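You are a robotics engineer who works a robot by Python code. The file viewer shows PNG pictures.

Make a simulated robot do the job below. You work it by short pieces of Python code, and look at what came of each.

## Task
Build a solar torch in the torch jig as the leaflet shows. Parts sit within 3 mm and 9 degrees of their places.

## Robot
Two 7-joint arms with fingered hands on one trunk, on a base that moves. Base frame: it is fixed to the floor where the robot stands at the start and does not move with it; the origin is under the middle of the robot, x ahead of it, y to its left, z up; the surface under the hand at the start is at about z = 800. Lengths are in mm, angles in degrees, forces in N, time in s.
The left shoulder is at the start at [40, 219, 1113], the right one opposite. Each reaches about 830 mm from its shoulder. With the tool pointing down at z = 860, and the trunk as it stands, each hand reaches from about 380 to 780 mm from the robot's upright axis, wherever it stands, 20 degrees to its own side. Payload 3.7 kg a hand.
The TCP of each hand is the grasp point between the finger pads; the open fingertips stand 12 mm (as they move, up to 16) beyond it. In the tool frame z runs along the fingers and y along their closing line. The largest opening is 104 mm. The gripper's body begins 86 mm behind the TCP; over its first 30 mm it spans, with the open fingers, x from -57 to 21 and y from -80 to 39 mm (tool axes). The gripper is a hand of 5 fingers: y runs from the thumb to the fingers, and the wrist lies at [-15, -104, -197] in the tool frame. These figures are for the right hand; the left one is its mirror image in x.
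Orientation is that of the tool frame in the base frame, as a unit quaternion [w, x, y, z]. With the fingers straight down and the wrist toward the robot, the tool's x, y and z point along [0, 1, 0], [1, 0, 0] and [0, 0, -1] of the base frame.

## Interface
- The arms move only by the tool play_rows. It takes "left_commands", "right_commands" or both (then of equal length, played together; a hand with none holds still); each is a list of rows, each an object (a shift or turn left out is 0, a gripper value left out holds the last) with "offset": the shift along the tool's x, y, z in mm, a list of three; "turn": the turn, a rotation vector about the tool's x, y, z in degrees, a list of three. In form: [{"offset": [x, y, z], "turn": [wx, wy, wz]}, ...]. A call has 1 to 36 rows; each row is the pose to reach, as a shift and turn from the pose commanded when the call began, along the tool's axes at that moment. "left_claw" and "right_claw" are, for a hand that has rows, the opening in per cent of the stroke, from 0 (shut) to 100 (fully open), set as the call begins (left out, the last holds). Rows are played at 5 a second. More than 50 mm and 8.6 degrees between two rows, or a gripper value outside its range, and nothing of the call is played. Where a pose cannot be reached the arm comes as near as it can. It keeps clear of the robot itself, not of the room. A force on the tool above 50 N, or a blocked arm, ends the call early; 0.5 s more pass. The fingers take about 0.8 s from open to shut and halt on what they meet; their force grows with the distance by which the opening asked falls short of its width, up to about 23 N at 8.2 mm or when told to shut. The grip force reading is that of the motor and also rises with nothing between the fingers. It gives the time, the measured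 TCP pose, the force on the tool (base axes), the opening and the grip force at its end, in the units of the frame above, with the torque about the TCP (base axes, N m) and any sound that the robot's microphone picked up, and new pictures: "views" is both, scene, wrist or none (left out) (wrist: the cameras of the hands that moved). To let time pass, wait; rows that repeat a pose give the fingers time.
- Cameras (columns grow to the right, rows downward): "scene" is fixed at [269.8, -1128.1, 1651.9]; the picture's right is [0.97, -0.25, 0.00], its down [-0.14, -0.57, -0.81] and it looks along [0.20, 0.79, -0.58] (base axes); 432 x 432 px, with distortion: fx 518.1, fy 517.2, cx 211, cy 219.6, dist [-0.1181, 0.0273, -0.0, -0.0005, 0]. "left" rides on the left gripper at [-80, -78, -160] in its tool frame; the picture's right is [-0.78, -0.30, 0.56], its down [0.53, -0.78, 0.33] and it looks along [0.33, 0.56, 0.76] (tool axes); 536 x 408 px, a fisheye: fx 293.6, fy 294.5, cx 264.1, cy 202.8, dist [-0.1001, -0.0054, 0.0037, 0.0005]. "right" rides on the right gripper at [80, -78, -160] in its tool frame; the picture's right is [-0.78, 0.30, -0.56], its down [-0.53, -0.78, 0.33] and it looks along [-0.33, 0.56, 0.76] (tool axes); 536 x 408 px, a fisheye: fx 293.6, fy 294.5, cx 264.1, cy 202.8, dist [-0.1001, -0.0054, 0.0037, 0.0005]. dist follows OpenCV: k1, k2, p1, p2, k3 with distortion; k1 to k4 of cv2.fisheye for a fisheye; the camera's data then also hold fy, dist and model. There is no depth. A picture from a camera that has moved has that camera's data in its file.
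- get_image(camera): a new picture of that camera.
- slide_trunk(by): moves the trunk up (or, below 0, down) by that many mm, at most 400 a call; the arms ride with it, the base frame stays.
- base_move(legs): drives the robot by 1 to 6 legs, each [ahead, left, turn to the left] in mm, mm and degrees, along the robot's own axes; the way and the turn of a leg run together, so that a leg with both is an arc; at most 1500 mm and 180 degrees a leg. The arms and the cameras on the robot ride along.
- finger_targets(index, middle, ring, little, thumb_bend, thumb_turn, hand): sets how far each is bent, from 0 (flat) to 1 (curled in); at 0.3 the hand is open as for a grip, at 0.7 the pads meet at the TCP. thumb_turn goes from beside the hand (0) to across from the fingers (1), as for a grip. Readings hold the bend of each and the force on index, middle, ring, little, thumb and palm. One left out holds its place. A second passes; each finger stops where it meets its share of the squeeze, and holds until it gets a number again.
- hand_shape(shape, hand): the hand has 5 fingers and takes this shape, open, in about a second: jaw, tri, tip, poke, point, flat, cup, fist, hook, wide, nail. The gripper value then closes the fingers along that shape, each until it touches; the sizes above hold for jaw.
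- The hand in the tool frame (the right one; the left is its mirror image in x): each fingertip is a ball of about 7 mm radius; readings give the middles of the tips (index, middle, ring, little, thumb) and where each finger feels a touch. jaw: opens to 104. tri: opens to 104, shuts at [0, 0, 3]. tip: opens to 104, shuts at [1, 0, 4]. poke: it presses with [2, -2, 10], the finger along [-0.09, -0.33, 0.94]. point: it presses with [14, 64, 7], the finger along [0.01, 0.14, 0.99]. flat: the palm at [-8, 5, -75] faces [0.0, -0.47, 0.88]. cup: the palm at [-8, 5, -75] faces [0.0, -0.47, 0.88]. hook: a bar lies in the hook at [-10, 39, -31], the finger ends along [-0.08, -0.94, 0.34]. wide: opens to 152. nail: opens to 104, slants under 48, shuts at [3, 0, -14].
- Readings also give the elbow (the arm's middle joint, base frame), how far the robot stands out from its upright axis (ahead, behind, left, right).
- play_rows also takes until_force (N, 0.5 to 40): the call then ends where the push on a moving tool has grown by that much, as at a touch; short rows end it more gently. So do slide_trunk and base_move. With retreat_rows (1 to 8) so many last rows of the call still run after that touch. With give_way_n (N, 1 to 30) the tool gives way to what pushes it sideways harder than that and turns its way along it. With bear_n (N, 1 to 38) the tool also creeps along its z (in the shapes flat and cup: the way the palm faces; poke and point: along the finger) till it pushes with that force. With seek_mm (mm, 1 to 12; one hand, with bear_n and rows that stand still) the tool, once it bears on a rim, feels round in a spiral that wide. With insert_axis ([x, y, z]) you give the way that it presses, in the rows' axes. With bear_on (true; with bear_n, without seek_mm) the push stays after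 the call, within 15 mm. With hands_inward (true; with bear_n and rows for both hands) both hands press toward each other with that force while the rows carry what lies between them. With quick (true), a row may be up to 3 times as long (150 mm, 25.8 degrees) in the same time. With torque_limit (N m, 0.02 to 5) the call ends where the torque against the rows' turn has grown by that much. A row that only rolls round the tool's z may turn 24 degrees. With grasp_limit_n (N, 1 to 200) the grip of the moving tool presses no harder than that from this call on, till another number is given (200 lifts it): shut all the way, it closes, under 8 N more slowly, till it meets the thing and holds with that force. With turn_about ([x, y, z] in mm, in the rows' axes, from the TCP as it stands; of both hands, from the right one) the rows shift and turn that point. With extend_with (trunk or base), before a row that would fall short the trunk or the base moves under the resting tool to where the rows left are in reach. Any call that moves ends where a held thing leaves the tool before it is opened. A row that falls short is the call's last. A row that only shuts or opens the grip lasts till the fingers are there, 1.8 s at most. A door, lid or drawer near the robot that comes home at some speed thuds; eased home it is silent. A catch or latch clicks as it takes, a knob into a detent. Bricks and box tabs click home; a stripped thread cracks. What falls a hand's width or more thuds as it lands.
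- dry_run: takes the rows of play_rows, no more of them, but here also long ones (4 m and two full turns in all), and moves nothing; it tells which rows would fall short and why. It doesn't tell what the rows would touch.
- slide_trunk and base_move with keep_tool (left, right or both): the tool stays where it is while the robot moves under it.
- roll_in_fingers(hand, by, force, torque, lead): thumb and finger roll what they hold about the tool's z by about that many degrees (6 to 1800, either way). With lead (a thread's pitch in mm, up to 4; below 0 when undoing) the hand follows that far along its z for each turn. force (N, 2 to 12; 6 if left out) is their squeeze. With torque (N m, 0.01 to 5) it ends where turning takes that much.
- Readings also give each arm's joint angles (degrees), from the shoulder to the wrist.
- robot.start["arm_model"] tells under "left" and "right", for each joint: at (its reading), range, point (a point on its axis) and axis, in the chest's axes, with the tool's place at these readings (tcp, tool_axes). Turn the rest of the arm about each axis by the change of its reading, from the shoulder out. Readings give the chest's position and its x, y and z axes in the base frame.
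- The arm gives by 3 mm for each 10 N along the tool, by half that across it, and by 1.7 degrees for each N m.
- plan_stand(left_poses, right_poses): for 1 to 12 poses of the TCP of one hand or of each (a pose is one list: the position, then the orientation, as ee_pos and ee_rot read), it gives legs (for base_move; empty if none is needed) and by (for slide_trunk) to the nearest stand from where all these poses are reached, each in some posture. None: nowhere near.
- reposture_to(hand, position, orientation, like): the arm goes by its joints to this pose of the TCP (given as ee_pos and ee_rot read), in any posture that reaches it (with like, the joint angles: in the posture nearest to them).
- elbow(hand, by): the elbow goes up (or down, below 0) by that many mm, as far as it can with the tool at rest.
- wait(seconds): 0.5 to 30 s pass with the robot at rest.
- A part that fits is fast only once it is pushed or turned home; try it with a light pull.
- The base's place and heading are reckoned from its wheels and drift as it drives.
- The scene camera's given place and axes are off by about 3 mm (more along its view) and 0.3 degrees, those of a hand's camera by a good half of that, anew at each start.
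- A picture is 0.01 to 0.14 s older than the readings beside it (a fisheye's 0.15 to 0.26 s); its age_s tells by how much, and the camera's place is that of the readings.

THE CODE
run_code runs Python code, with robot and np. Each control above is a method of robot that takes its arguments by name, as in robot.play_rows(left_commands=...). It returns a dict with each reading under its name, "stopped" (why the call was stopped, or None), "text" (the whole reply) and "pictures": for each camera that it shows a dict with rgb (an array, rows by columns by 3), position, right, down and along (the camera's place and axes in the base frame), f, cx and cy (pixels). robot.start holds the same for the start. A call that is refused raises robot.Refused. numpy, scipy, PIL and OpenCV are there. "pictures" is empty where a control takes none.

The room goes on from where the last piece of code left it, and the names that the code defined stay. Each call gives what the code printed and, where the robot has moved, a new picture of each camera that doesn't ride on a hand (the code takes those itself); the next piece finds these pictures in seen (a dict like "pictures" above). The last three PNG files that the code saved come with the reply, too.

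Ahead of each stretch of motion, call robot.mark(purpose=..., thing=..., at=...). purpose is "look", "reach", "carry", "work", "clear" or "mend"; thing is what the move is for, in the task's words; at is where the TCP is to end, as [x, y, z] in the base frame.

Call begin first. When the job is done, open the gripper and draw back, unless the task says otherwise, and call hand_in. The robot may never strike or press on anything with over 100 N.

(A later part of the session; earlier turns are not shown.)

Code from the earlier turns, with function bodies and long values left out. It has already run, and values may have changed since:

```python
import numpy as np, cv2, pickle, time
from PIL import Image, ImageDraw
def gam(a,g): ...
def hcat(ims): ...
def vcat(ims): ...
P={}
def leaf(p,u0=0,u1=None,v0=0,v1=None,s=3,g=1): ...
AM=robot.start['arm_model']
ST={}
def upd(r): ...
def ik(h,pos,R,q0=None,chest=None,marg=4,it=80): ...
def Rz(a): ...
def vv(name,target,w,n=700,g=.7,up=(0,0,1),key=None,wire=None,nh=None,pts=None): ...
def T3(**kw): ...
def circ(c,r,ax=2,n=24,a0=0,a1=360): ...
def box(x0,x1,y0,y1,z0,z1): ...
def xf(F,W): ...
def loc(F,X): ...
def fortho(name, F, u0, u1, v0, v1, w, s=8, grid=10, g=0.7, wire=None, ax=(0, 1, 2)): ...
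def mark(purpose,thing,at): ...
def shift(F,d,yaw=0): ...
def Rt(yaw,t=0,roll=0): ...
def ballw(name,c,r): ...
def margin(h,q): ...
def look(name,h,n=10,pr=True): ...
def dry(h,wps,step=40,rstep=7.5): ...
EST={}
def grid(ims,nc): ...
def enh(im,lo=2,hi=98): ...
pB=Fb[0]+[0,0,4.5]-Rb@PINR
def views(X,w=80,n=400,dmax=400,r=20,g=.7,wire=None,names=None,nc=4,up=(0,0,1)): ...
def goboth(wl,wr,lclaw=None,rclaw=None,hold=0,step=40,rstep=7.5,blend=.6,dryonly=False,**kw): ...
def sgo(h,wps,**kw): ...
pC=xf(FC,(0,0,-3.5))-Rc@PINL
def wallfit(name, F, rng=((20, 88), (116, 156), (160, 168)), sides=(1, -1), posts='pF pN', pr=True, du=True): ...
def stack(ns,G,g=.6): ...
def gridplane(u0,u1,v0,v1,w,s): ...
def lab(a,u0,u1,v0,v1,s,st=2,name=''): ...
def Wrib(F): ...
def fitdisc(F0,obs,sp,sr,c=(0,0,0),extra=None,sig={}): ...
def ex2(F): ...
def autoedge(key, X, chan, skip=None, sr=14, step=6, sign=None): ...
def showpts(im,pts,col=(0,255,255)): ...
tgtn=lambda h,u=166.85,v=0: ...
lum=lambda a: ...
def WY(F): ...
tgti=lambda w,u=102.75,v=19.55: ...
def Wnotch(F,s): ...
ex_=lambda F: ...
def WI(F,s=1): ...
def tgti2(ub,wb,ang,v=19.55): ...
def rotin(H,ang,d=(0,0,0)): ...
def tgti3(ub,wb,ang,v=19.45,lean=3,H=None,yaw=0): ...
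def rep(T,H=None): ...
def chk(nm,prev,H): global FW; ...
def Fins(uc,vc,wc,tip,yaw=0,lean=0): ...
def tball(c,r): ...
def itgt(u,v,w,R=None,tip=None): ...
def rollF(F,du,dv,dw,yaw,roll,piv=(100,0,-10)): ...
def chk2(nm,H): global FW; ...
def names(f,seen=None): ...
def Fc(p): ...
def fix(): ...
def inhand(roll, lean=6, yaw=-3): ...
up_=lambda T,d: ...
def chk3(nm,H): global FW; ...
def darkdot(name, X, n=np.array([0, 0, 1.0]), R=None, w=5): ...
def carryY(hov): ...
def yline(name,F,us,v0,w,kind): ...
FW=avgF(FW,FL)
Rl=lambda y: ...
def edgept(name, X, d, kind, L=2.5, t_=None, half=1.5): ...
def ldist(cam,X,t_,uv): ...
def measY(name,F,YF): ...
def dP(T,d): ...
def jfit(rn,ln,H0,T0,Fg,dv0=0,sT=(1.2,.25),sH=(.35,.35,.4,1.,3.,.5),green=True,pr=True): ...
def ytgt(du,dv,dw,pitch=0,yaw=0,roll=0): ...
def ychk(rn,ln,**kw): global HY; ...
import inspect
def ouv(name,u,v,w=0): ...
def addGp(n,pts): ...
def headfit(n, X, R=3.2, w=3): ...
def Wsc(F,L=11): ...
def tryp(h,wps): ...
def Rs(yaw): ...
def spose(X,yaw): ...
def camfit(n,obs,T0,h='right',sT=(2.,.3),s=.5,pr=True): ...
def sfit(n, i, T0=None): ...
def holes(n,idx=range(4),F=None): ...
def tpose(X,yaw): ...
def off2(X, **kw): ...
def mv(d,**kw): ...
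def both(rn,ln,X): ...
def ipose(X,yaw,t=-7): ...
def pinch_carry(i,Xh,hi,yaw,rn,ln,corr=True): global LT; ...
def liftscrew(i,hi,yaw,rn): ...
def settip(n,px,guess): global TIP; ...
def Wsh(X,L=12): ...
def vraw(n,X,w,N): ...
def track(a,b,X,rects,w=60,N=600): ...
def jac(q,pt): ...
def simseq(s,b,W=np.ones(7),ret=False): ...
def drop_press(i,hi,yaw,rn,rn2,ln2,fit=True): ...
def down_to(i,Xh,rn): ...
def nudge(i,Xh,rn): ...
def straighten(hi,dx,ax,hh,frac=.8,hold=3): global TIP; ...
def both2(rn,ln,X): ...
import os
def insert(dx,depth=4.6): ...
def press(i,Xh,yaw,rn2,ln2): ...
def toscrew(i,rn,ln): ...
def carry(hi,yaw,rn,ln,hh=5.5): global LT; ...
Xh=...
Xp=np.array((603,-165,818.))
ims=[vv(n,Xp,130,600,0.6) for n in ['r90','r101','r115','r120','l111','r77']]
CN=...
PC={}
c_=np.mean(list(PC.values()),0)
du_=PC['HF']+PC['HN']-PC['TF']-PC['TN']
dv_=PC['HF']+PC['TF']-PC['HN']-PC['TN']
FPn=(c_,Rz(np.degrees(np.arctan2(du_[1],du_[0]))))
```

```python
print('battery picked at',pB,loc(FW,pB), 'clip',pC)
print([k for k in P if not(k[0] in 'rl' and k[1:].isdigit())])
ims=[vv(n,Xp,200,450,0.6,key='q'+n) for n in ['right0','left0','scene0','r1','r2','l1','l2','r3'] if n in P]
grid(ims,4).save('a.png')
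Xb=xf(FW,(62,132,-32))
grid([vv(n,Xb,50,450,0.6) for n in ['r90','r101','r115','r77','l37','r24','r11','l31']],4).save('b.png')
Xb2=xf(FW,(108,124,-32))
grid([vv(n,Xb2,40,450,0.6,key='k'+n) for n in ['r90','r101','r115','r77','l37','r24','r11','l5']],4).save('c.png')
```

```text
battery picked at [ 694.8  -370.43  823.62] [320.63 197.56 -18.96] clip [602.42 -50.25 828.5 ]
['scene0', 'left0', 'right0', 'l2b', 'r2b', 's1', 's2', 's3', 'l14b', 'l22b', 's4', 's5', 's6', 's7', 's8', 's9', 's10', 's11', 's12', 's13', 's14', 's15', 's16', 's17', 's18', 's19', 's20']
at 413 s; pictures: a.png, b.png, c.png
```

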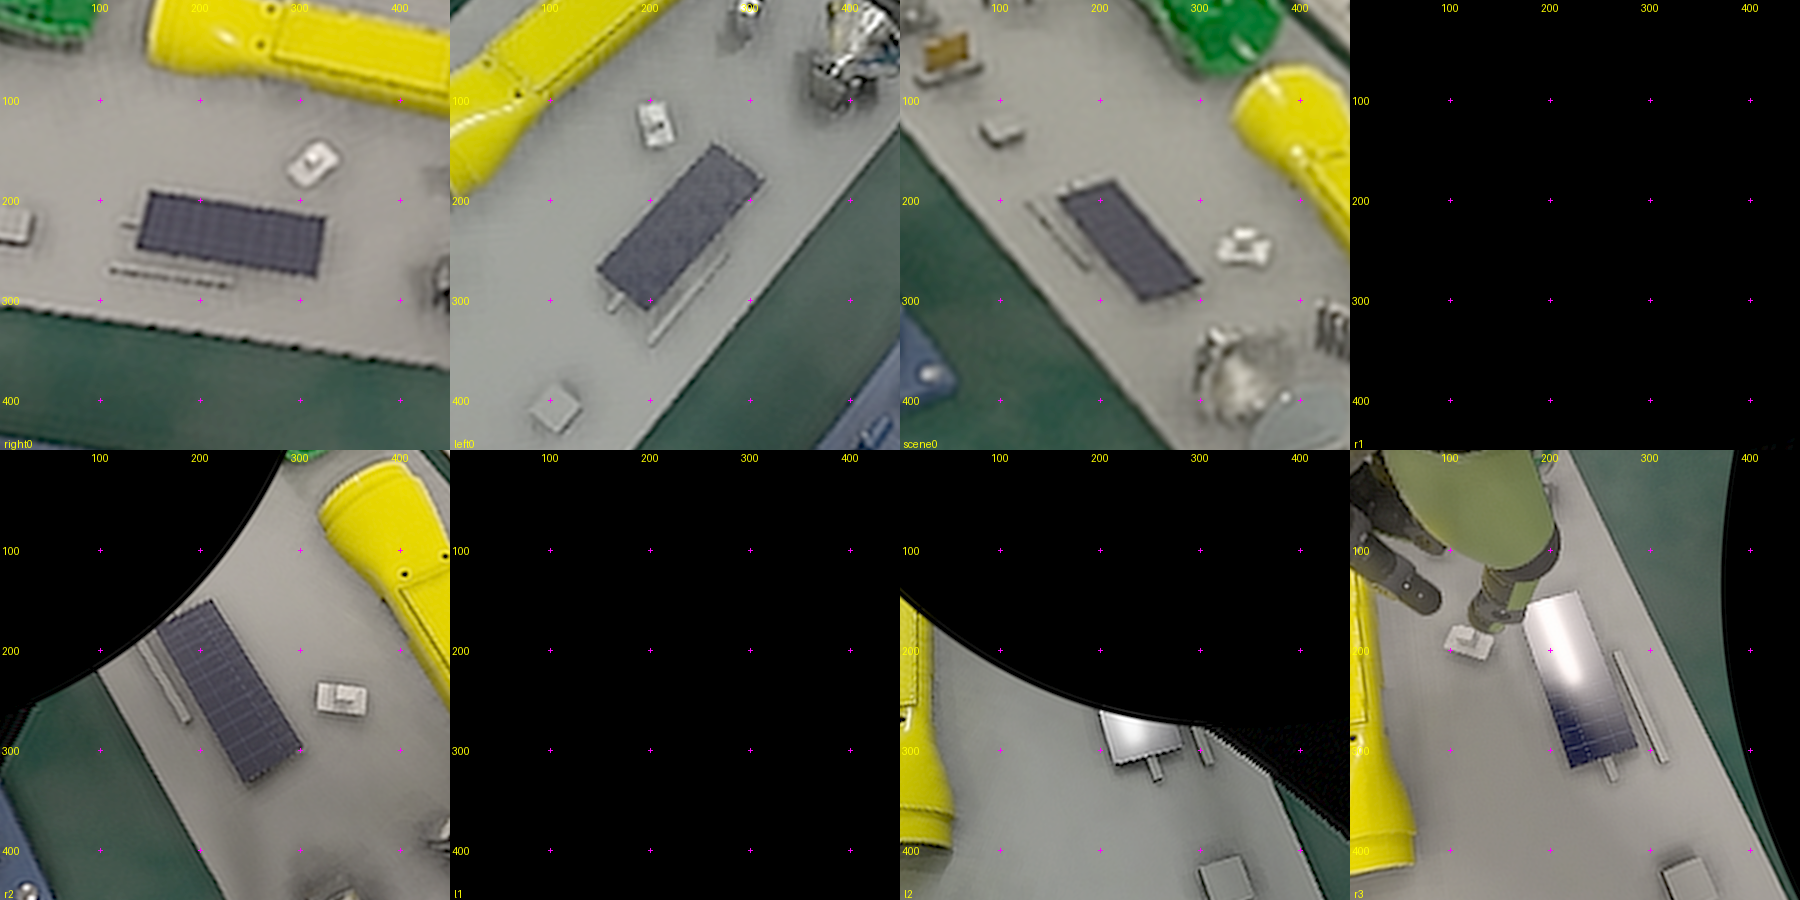

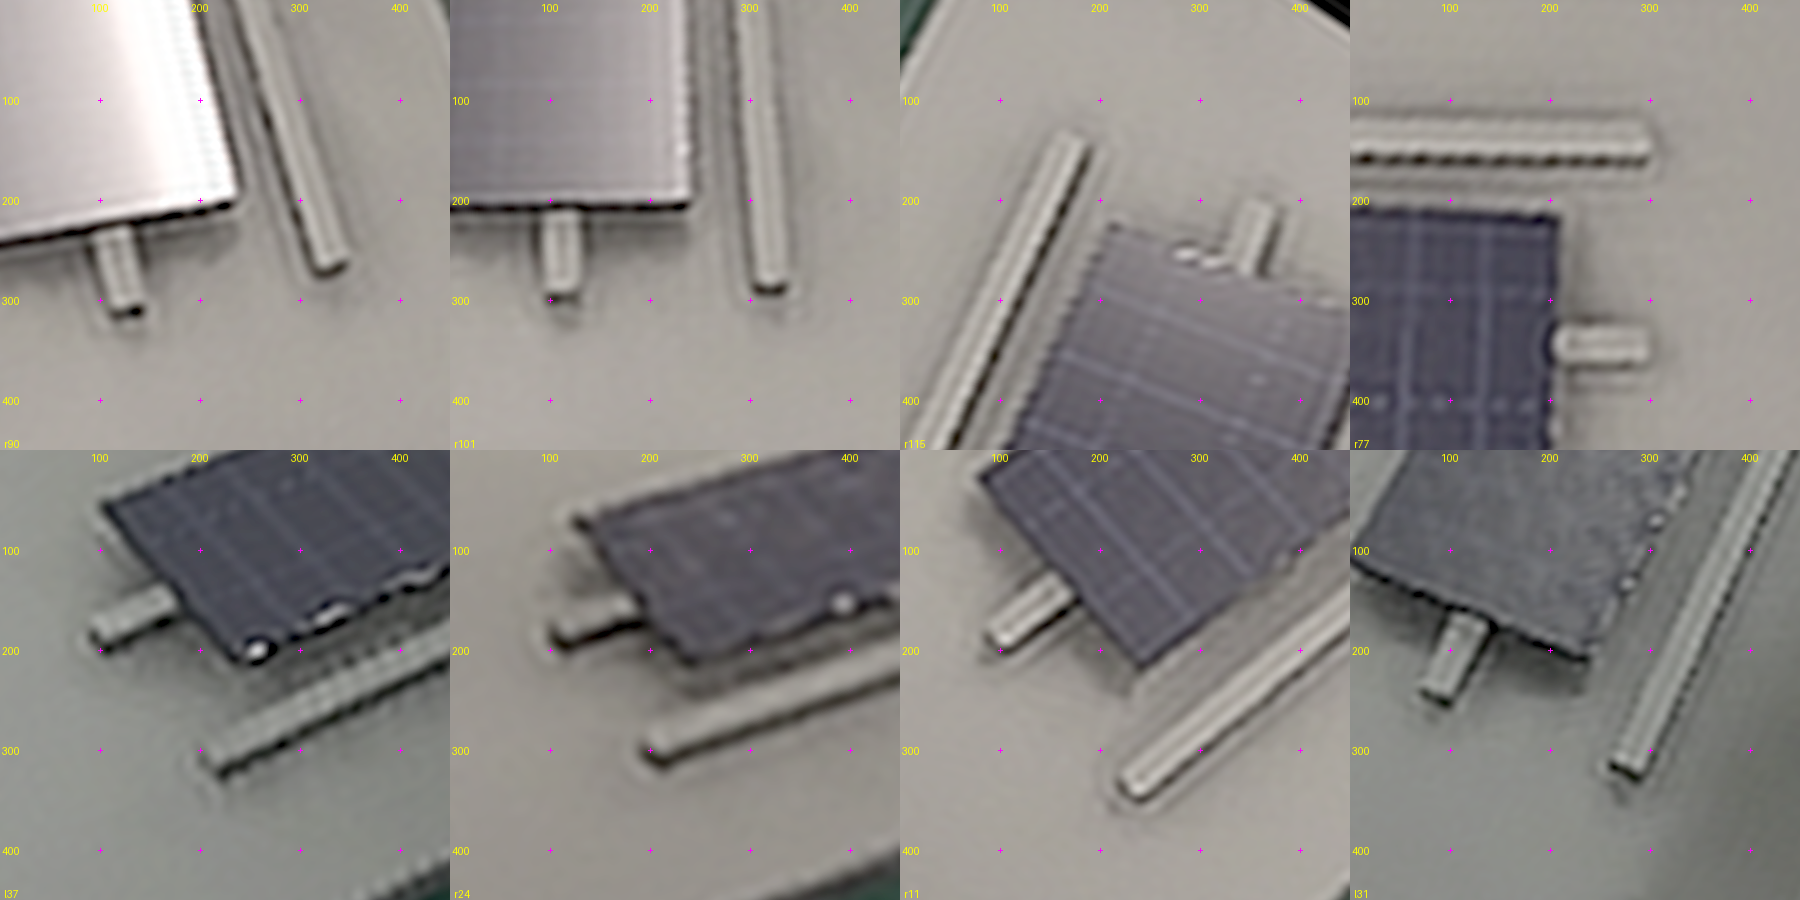

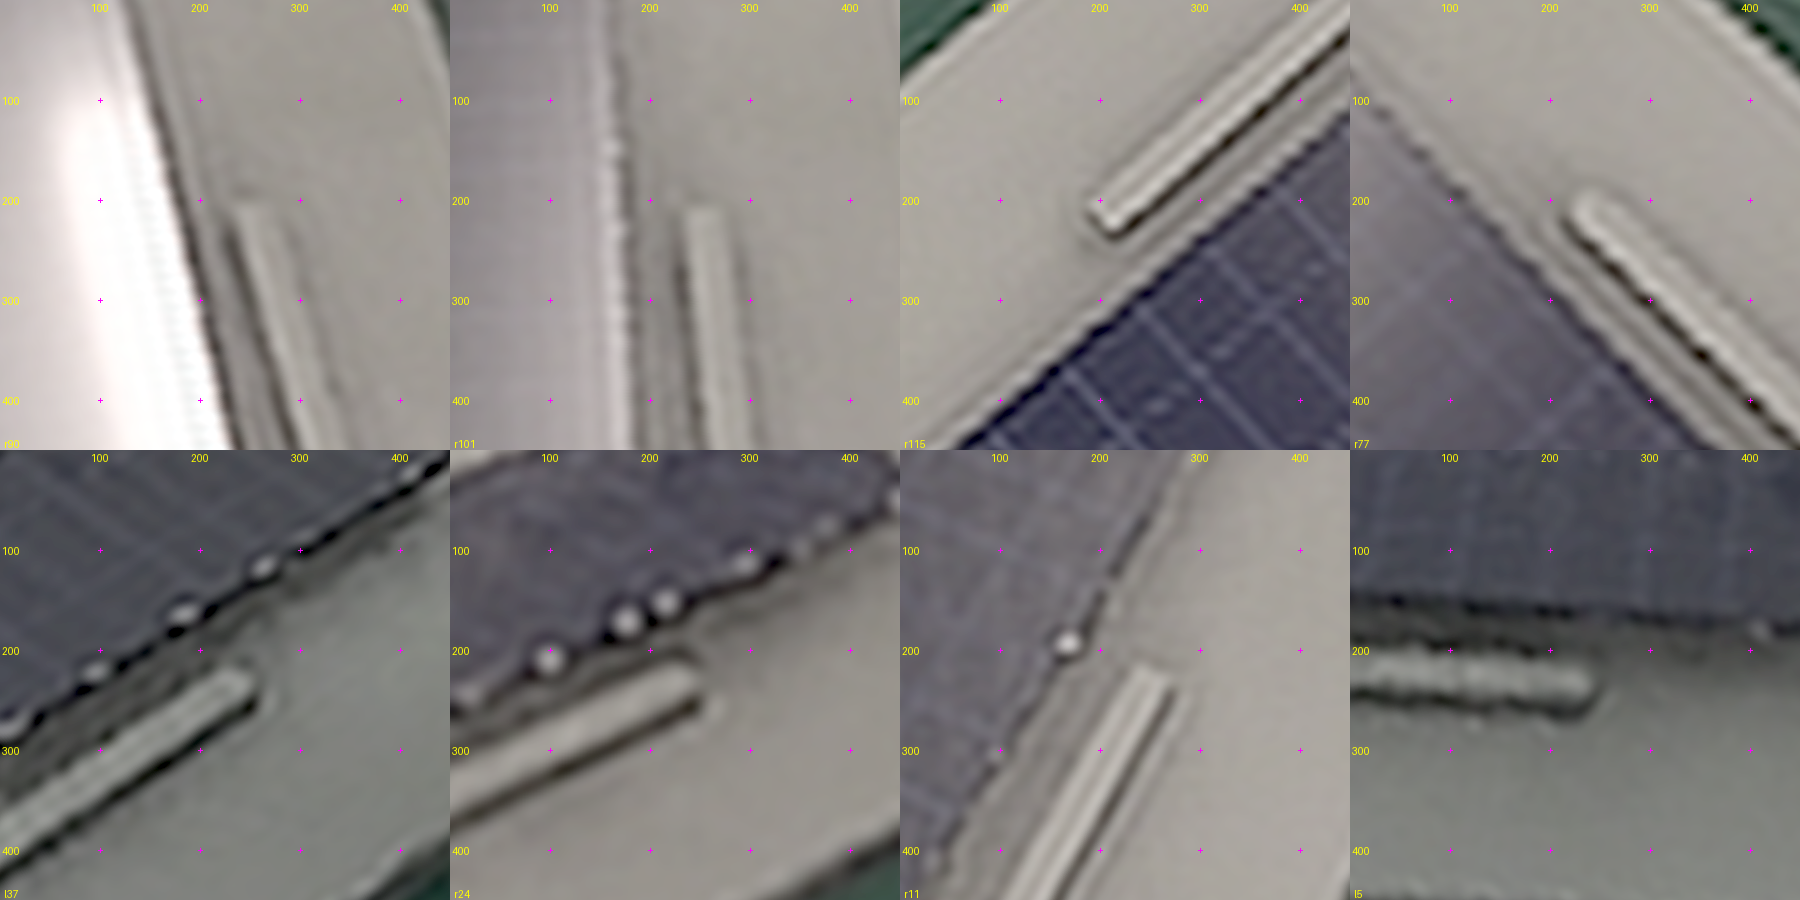

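```python
Xr_=np.array((485,-420,838.))
views(Xr_,90,450,dmax=420,r=25).save('a.png')
grid([vv(n,Xr_,90,600,0.7) for n in ['r112','r123','r119','r115','r81','r85']],3).save('b.png')
hcat([leaf(P['r77'],75,140,205,290,8),leaf(P['r1'],225,280,215,280,10)]).save('c.png')
```

```text
[('r7', [524.0, -98.0, 1022.0]), ('r8', [539.0, -124.0, 1021.0]), ('r11', [520.0, -93.0, 1001.0]), ('r14', [451.0, -233.0, 1052.0]), ('l14', [292.0, -123.0, 973.0]), ('l15', [283.0, -123.0, 948.0]), ('r22', [364.0, -66.0, 993.0]), ('r26', [441.0, -147.0, 1046.0]), ('r43', [374.0, -142.0, 1021.0]), ('r45', [447.0, -180.0, 1049.0]), ('r51', [533.0, -113.0, 1004.0]), ('r55', [551.0, -282.0, 1041.0]), ('r58', [451.0, -203.0, 1051.0]), ('r71', [545.0, -156.0, 1022.0]), ('l45', [395.0, -218.0, 1038.0]), ('l50', [404.0, -261.0, 1046.0]), ('l51', [419.0, -252.0, 1052.0]), ('l53', [490.0, -244.0, 1056.0]), ('l70', [363.0, -267.0, 1029.0]), ('l77', [351.0, -241.0, 1055.0]), ('r115', [631.0, -206.0, 996.0]), ('r121', [624.0, -190.0, 1003.0])]
at 413 s; pictures: a.png, b.png, c.png
```

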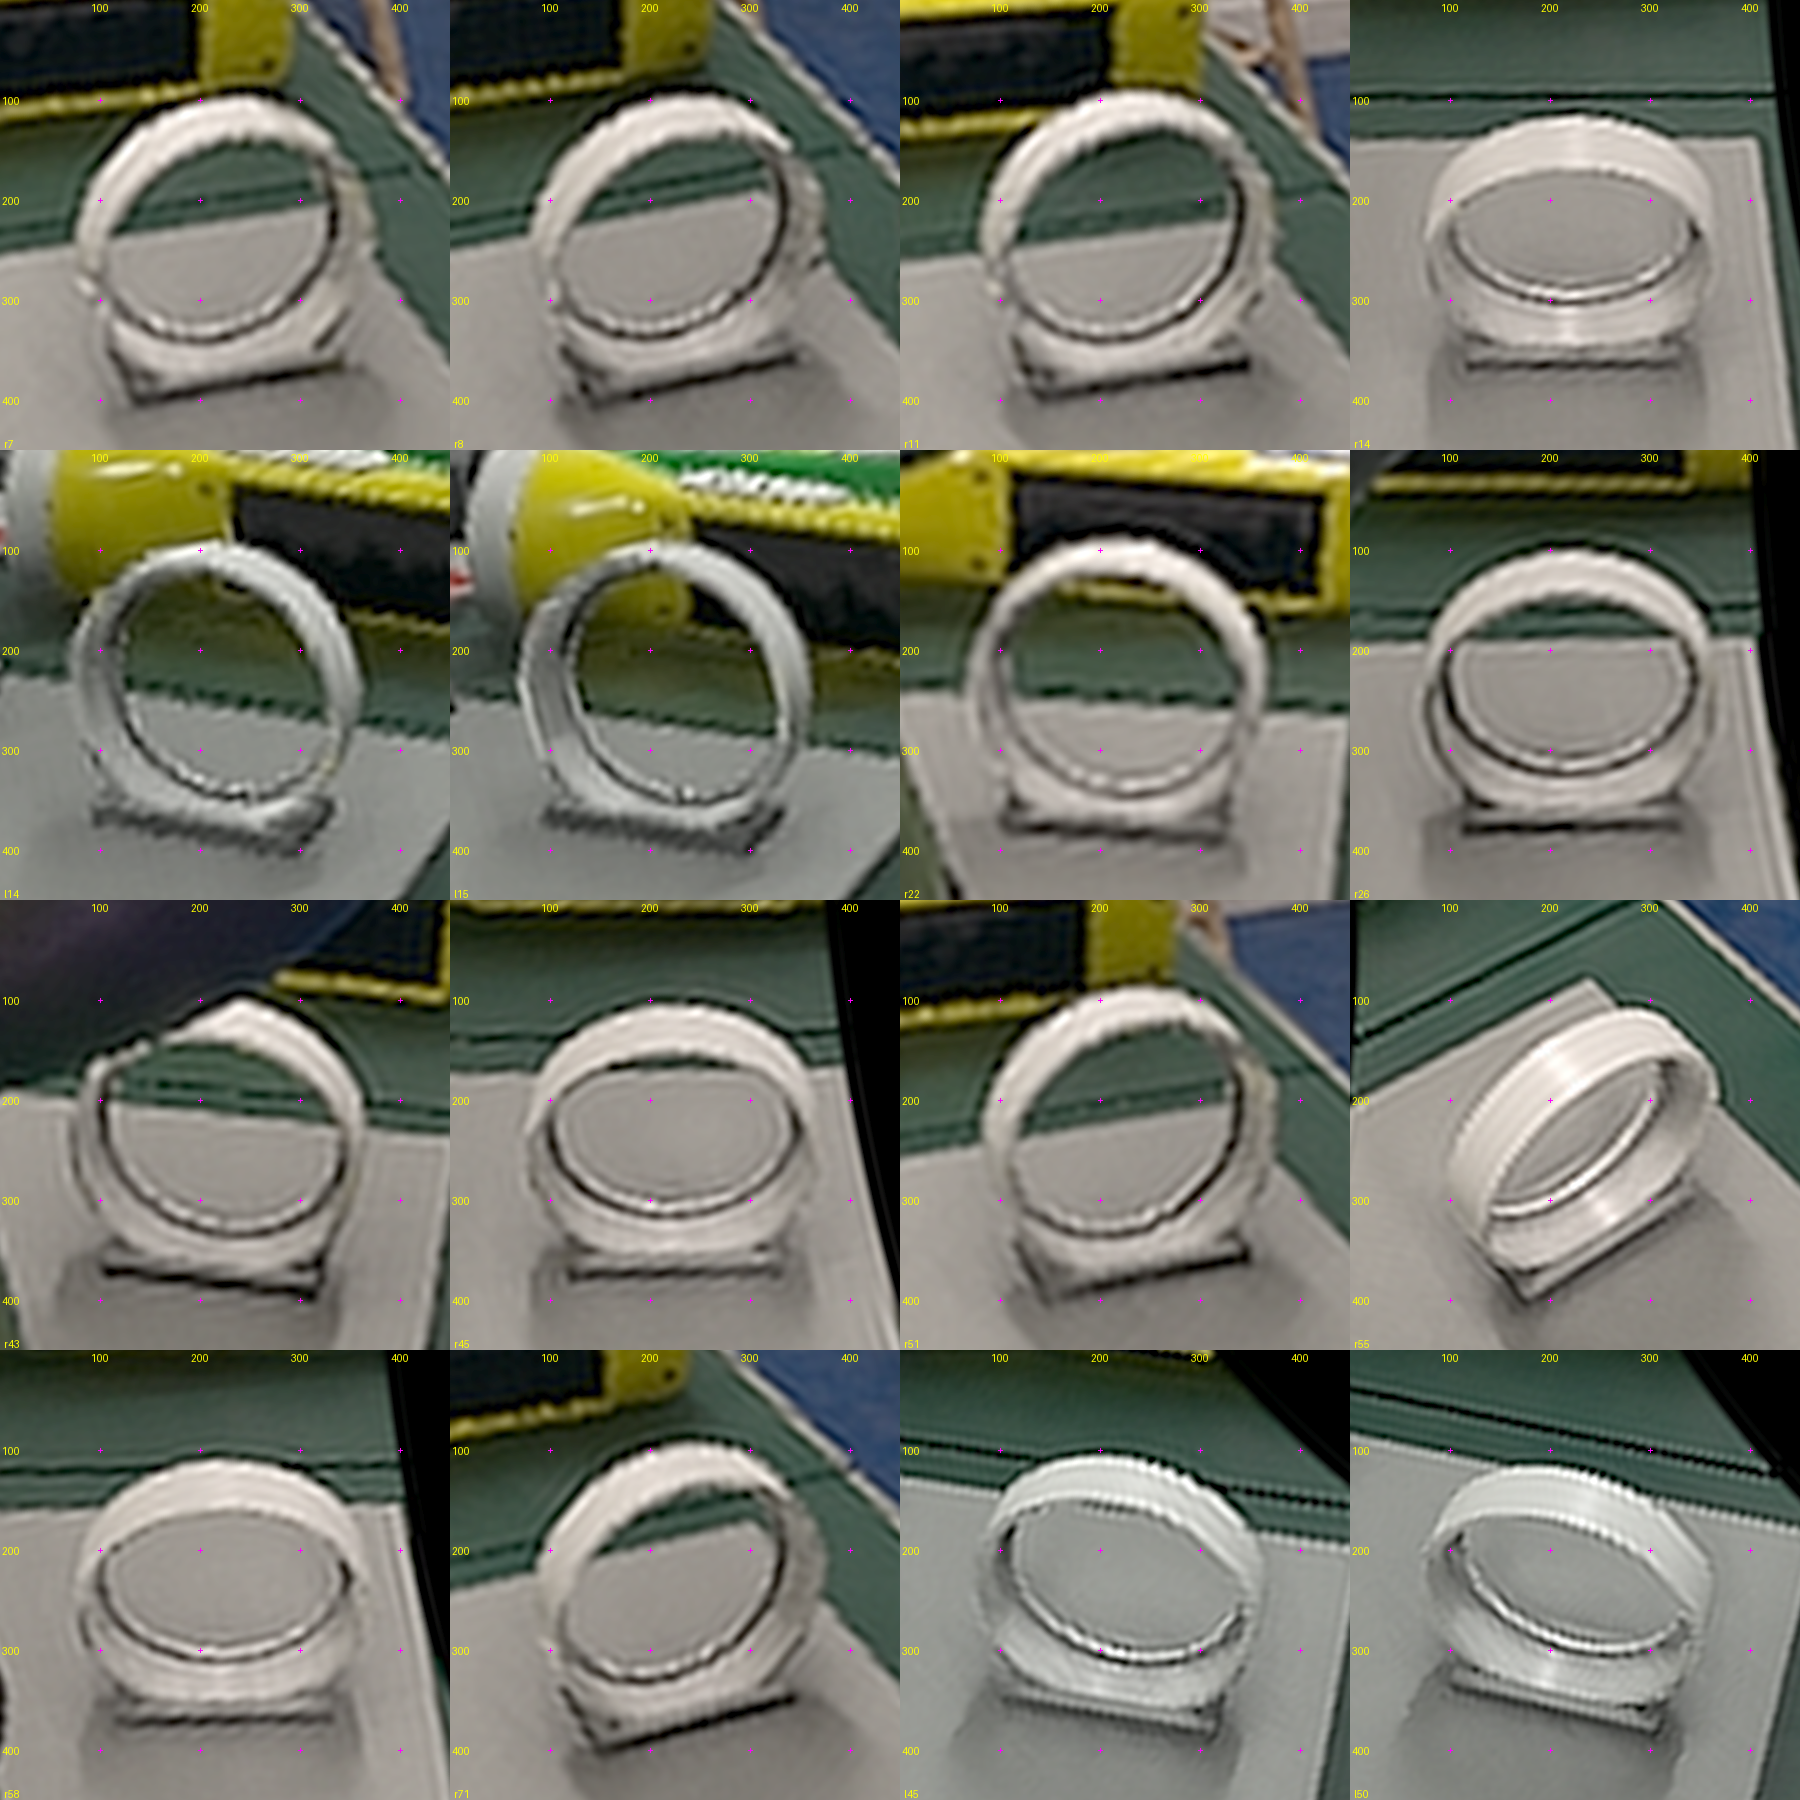

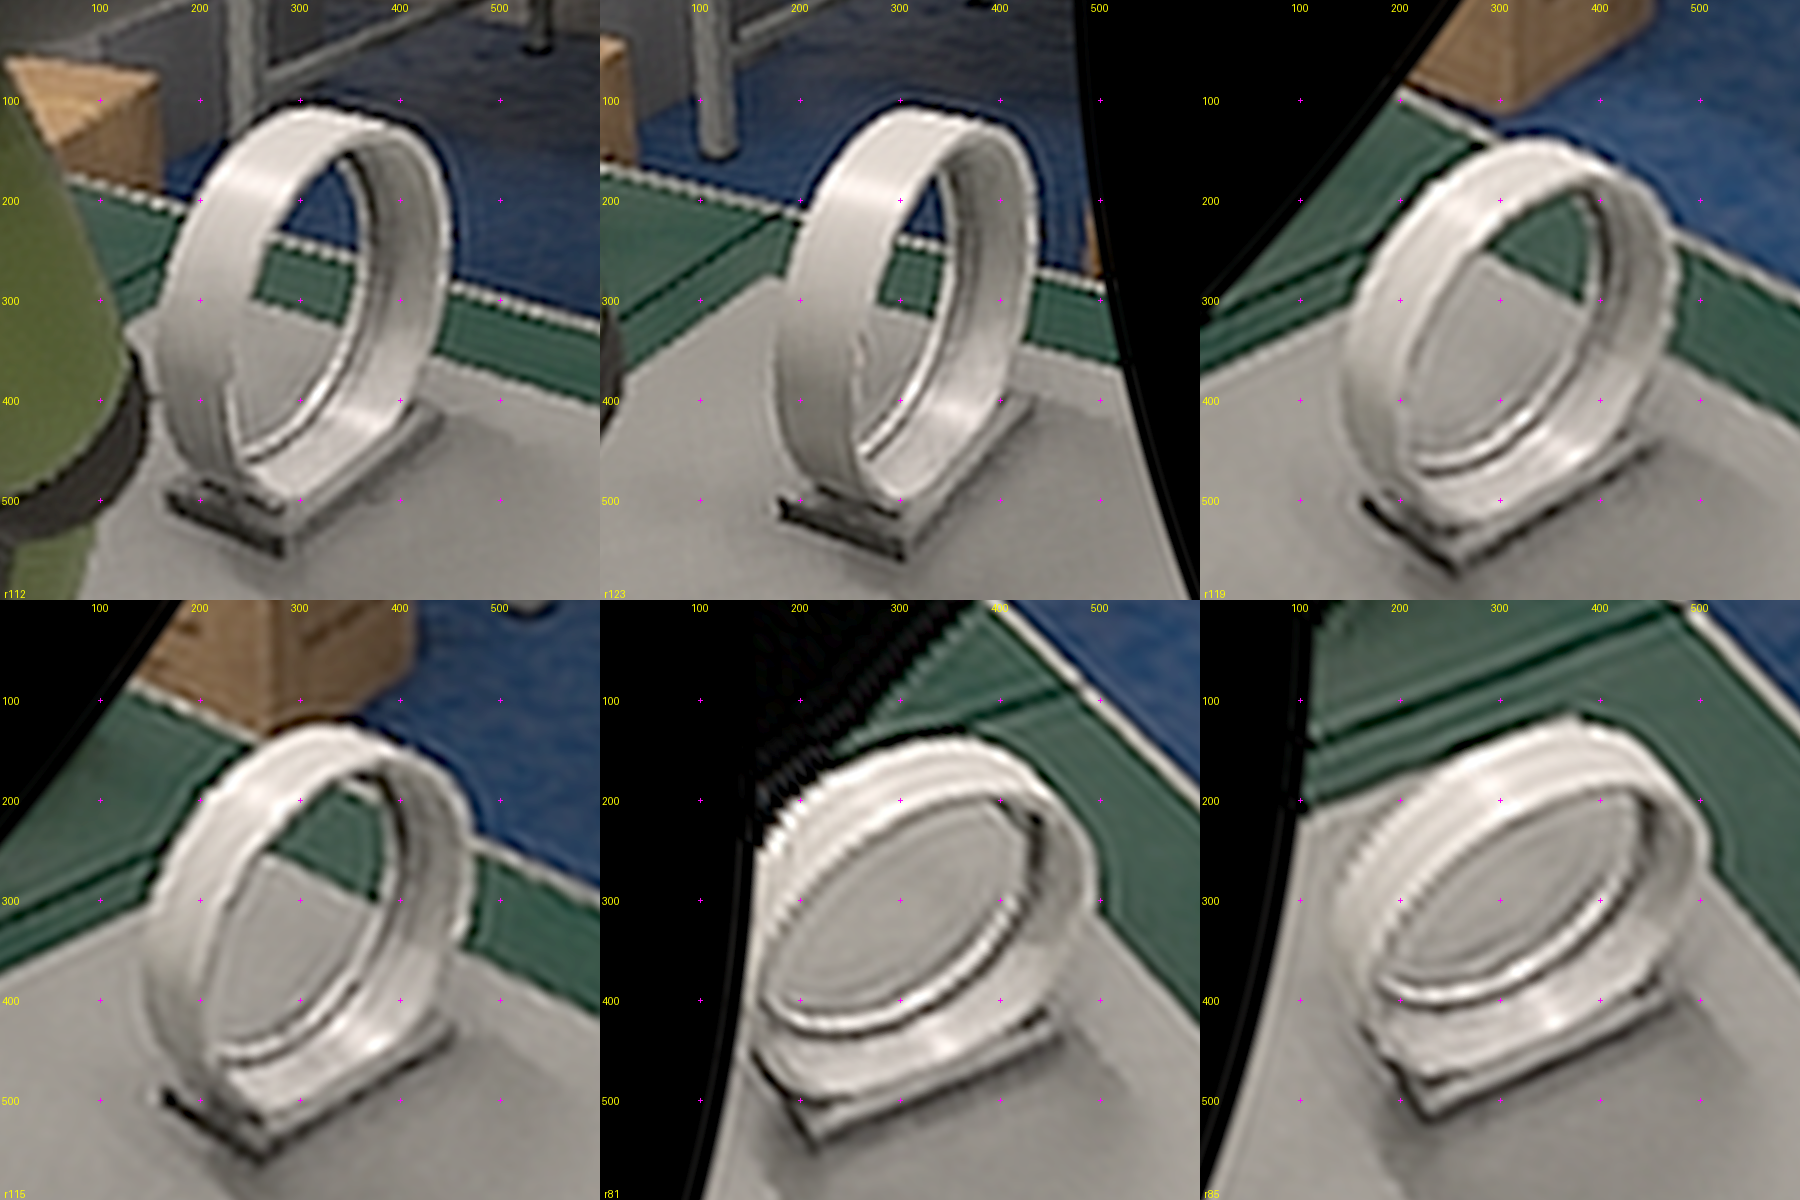

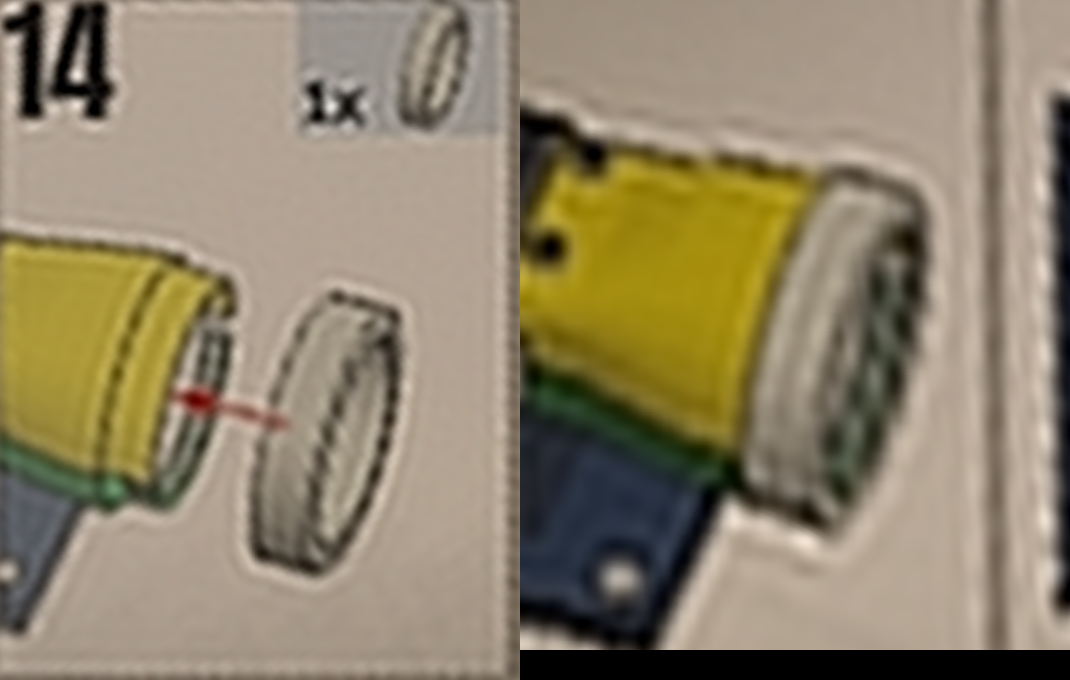

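```python
for f_ in ('a.png','b.png','c.png'):
    if os.path.exists(f_): os.remove(f_)
gP=xf(FPn,(13,0,0)); print(gP,loc(FW,gP))
for nm_,pos_,yw in [('panel',gP+[0,0,3],9.1),('torch',xf(FW,(83,-1,22)),10.3)]:
    q,e=ik('left',pos_,Rt(yw),it=300); print(nm_,np.round(q),e,margin('left',q))
print(AM['left']['range'])
print(tryp('left',[(gP+[0,0,80],Rt(9.1)),(gP+[0,0,3],Rt(9.1))]))
print(tryp('left',[(gP+[0,0,80],Rt(9.1)),(xf(FW,(83,-1,60)),Rt(10.3)),(xf(FW,(83,-1,22)),Rt(10.3))]))
T=EST['right']
for yw in (-169,10.5):
    print(yw,tryp('right',[(T[0]+[0,0,30],T[1]),(np.array((485,-330,915.)),Rt((yw-150)/2)),(np.array((485,-420,905.)),Rt(yw)),(np.array((485,-420,840.)),Rt(yw)),(np.array((485,-420,860.)),Rt(yw)),(xf(FW,(165,0,3)),Rt(yw))]))
# ring model fit
def ringW(F,Ro=28.7,Wd=13.5): return xf(F,[circ((-Wd/2,0,0),Ro,0),circ((Wd/2,0,0),Ro,0)])
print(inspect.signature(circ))
FRg=(np.array((486,-420,837.5)),FW[1])
grid([vv(n,FRg[0],80,560,0.7,wire=ringW(FRg)) for n in ['r112','r123','r115','r55','r58','l50']],3).save('a.png')
```

```text
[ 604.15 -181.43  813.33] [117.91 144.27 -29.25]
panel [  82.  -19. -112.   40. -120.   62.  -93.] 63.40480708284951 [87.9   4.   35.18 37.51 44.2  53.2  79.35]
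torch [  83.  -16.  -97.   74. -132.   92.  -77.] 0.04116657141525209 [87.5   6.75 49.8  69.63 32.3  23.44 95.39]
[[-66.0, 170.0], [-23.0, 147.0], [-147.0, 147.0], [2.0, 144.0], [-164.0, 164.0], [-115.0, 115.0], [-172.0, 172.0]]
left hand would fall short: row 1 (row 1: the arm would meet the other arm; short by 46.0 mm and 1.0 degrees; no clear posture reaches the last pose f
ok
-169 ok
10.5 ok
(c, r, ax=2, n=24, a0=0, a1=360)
at 413 s; pictures: scene, a.png
```

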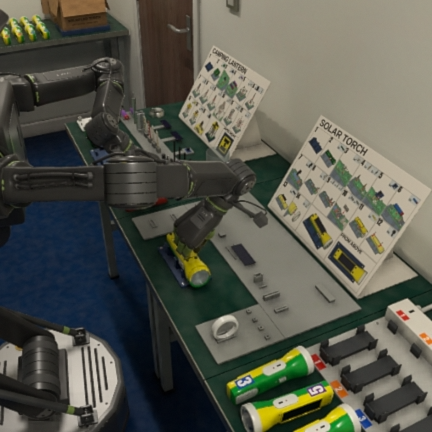

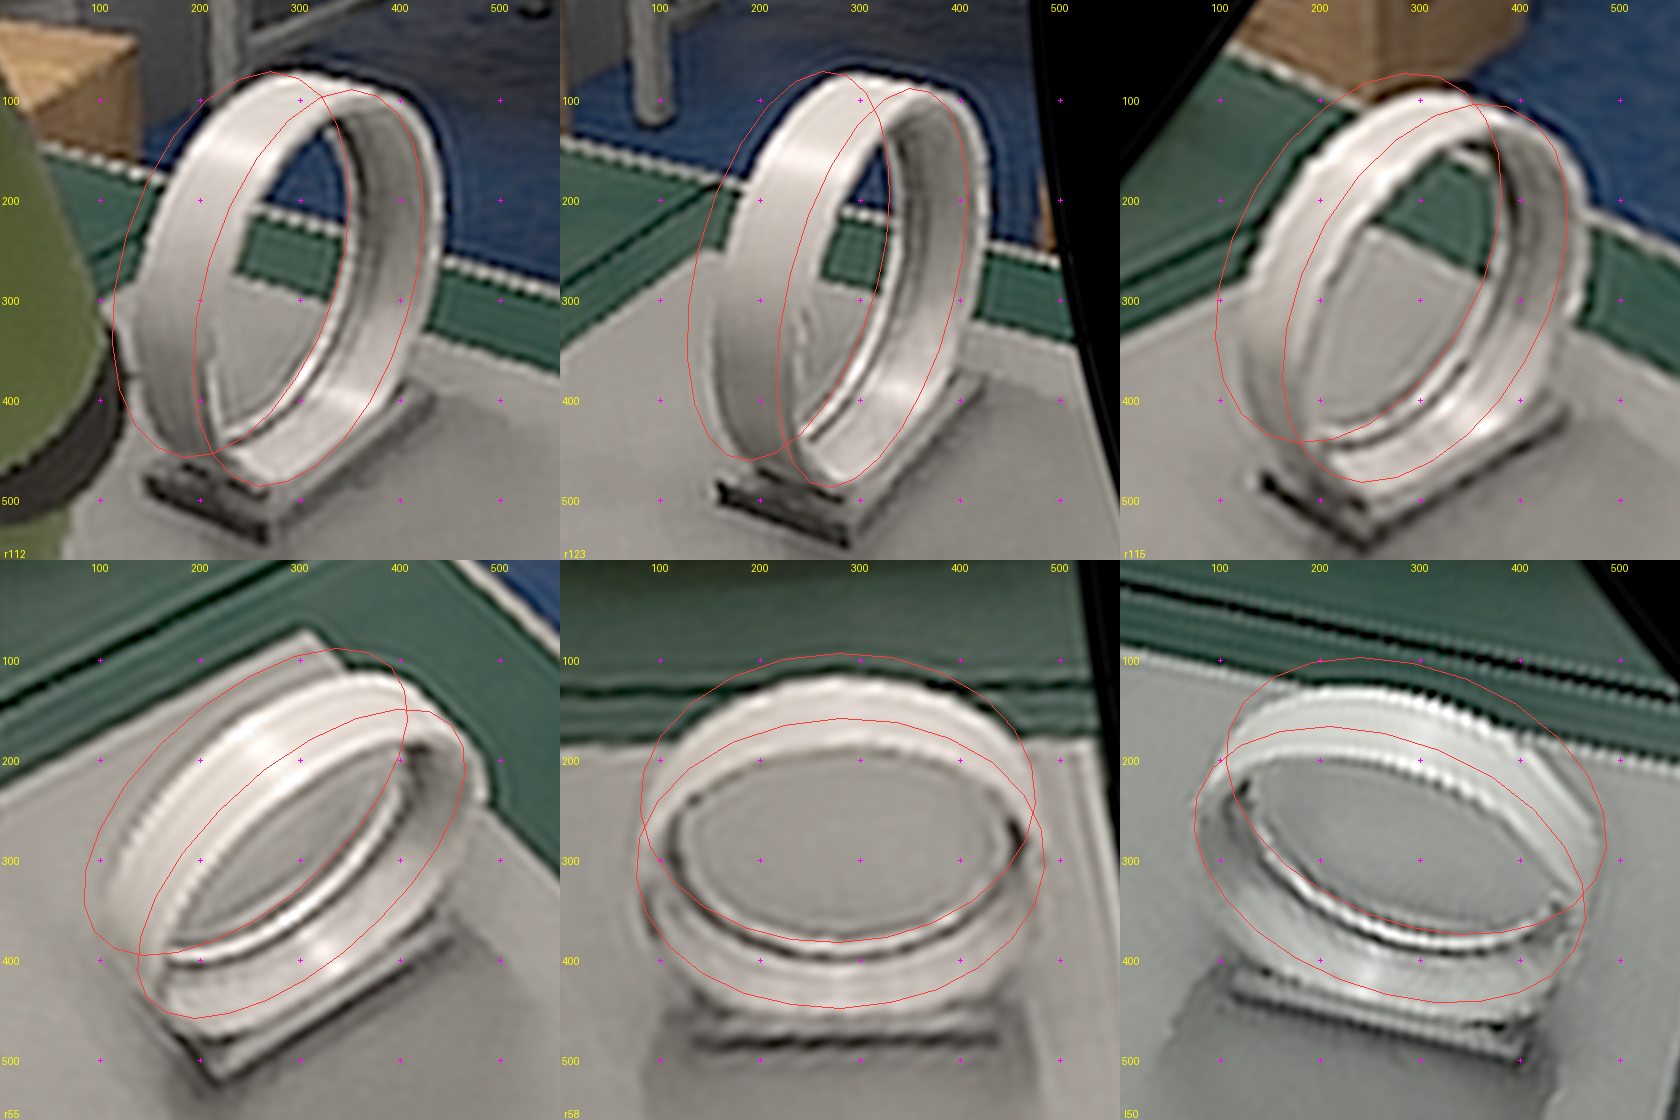

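```python
T=EST['right']; EST['right']=(T[0]+[0,0,-1.2],T[1]); T=EST['right']
YP=np.degrees(np.arctan2(FPn[1][1,1],FPn[1][0,1])); print(YP)
mark('reach','solar panel',gP+[0,0,2])
r=sgo('right',[(T[0]+[8,0,38],Rt(-140,0,-14))],step=16)
r=upd(robot.hand_shape(shape='nail',hand='right')); print(r['right_fingertips'],r['right_finger_gap'])
wr=[(np.array((540,-195,925.)),Rt(-70,0,-6)),(gP+[0,0,70],Rt(YP-8)),(gP+[0,0,30],Rt(YP))]
wl_=[(np.array((398,85,912.)),Rt(-10))]
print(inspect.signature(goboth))
dry('right',wr); dry('left',wl_)
```

```text
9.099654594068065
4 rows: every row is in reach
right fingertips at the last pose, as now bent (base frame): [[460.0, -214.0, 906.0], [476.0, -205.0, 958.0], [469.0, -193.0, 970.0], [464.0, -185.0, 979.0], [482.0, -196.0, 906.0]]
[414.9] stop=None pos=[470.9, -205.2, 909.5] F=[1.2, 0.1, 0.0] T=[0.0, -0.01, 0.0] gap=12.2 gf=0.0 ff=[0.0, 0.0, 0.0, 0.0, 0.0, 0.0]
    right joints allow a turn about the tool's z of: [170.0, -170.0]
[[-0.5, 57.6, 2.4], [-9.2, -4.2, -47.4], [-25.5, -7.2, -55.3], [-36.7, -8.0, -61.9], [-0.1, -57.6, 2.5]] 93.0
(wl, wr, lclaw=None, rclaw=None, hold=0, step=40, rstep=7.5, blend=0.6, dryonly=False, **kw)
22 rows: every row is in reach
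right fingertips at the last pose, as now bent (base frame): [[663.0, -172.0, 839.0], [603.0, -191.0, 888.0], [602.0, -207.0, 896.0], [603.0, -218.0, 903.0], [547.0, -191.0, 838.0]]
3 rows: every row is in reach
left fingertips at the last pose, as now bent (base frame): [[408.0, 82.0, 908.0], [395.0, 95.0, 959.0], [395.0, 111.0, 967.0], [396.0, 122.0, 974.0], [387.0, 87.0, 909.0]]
at 416 s; pictures: scene
```

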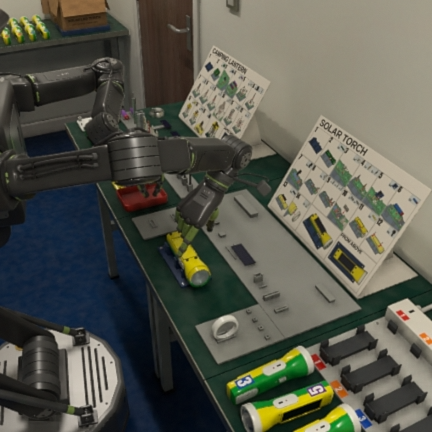

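```python
r=goboth(wl_,wr,rclaw=40,hold=3)
print(ST['right_fingertips'],ST['right_finger_gap'])
T=look('r132','right'); look('l118','left')
Wpn=lambda F: xf(F,box(-41.2,41.2,-15.1,15.1,-1,1))
tp=xf(EST['right'],np.array(ST['right_fingertips'])[[0,4]])
Image.fromarray(gam(P['r132']['rgb'],.8)).resize((1072,816),Image.LANCZOS).save('a.png')
hcat([vv('r132',gP+[0,0,15],110,800,0.6,wire=Wpn(FPn)+[ballw('r132',c,7) for c in tp]),vv('l118',xf(FW,(70,0,15)),170,800,0.6)]).save('b.png')
```

```text
25 every row is in reach
[423.3] stop=None pos=[398.5, 85.7, 913.7] F=[-0.3, 0.3, -0.2] T=[0.01, 0.03, 0.0] gap=8.7 gf=0.0 ff=[0.1, 0.0, 0.1, 0.0, 0.0, 0.0]
    left joints allow a turn about the tool's z of: [50.0, -290.0] | right joints allow a turn about the tool's z of: [110.0, -10.0]
[423.3] stop=None pos=[604.5, -180.1, 839.2] F=[0.0, -0.1, 0.1] T=[-0.01, -0.04, -0.01] gap=43.2 gf=0.1 ff=[0.0, 0.0, 0.0, 0.1, 0.1, 0.0]
    left joints allow a turn about the tool's z of: [50.0, -290.0] | right joints allow a turn about the tool's z of: [110.0, -10.0]
[[1.1, 27.8, -14.1], [-9.2, -4.2, -47.4], [-24.9, -7.7, -55.7], [-36.7, -8.0, -61.9], [1.2, -29.2, -14.8]] 43.2
r132 46 before 2.66 after 0.19 [-1.53 -0.43  0.57 -0.05  0.1   0.34]
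  true [ 604.18 -182.17  840.21] bias [-0.32 -2.07  1.01] yaw 8.8 bolts 1
l118 44 before 0.51 after 0.22 [-0.28  0.67 -0.16 -0.07  0.02 -0.07]
  true [398.96  84.66 912.99] bias [ 0.46 -1.04 -0.71] yaw -10.0 bolts 3
at 423 s; pictures: scene, a.png, b.png
```

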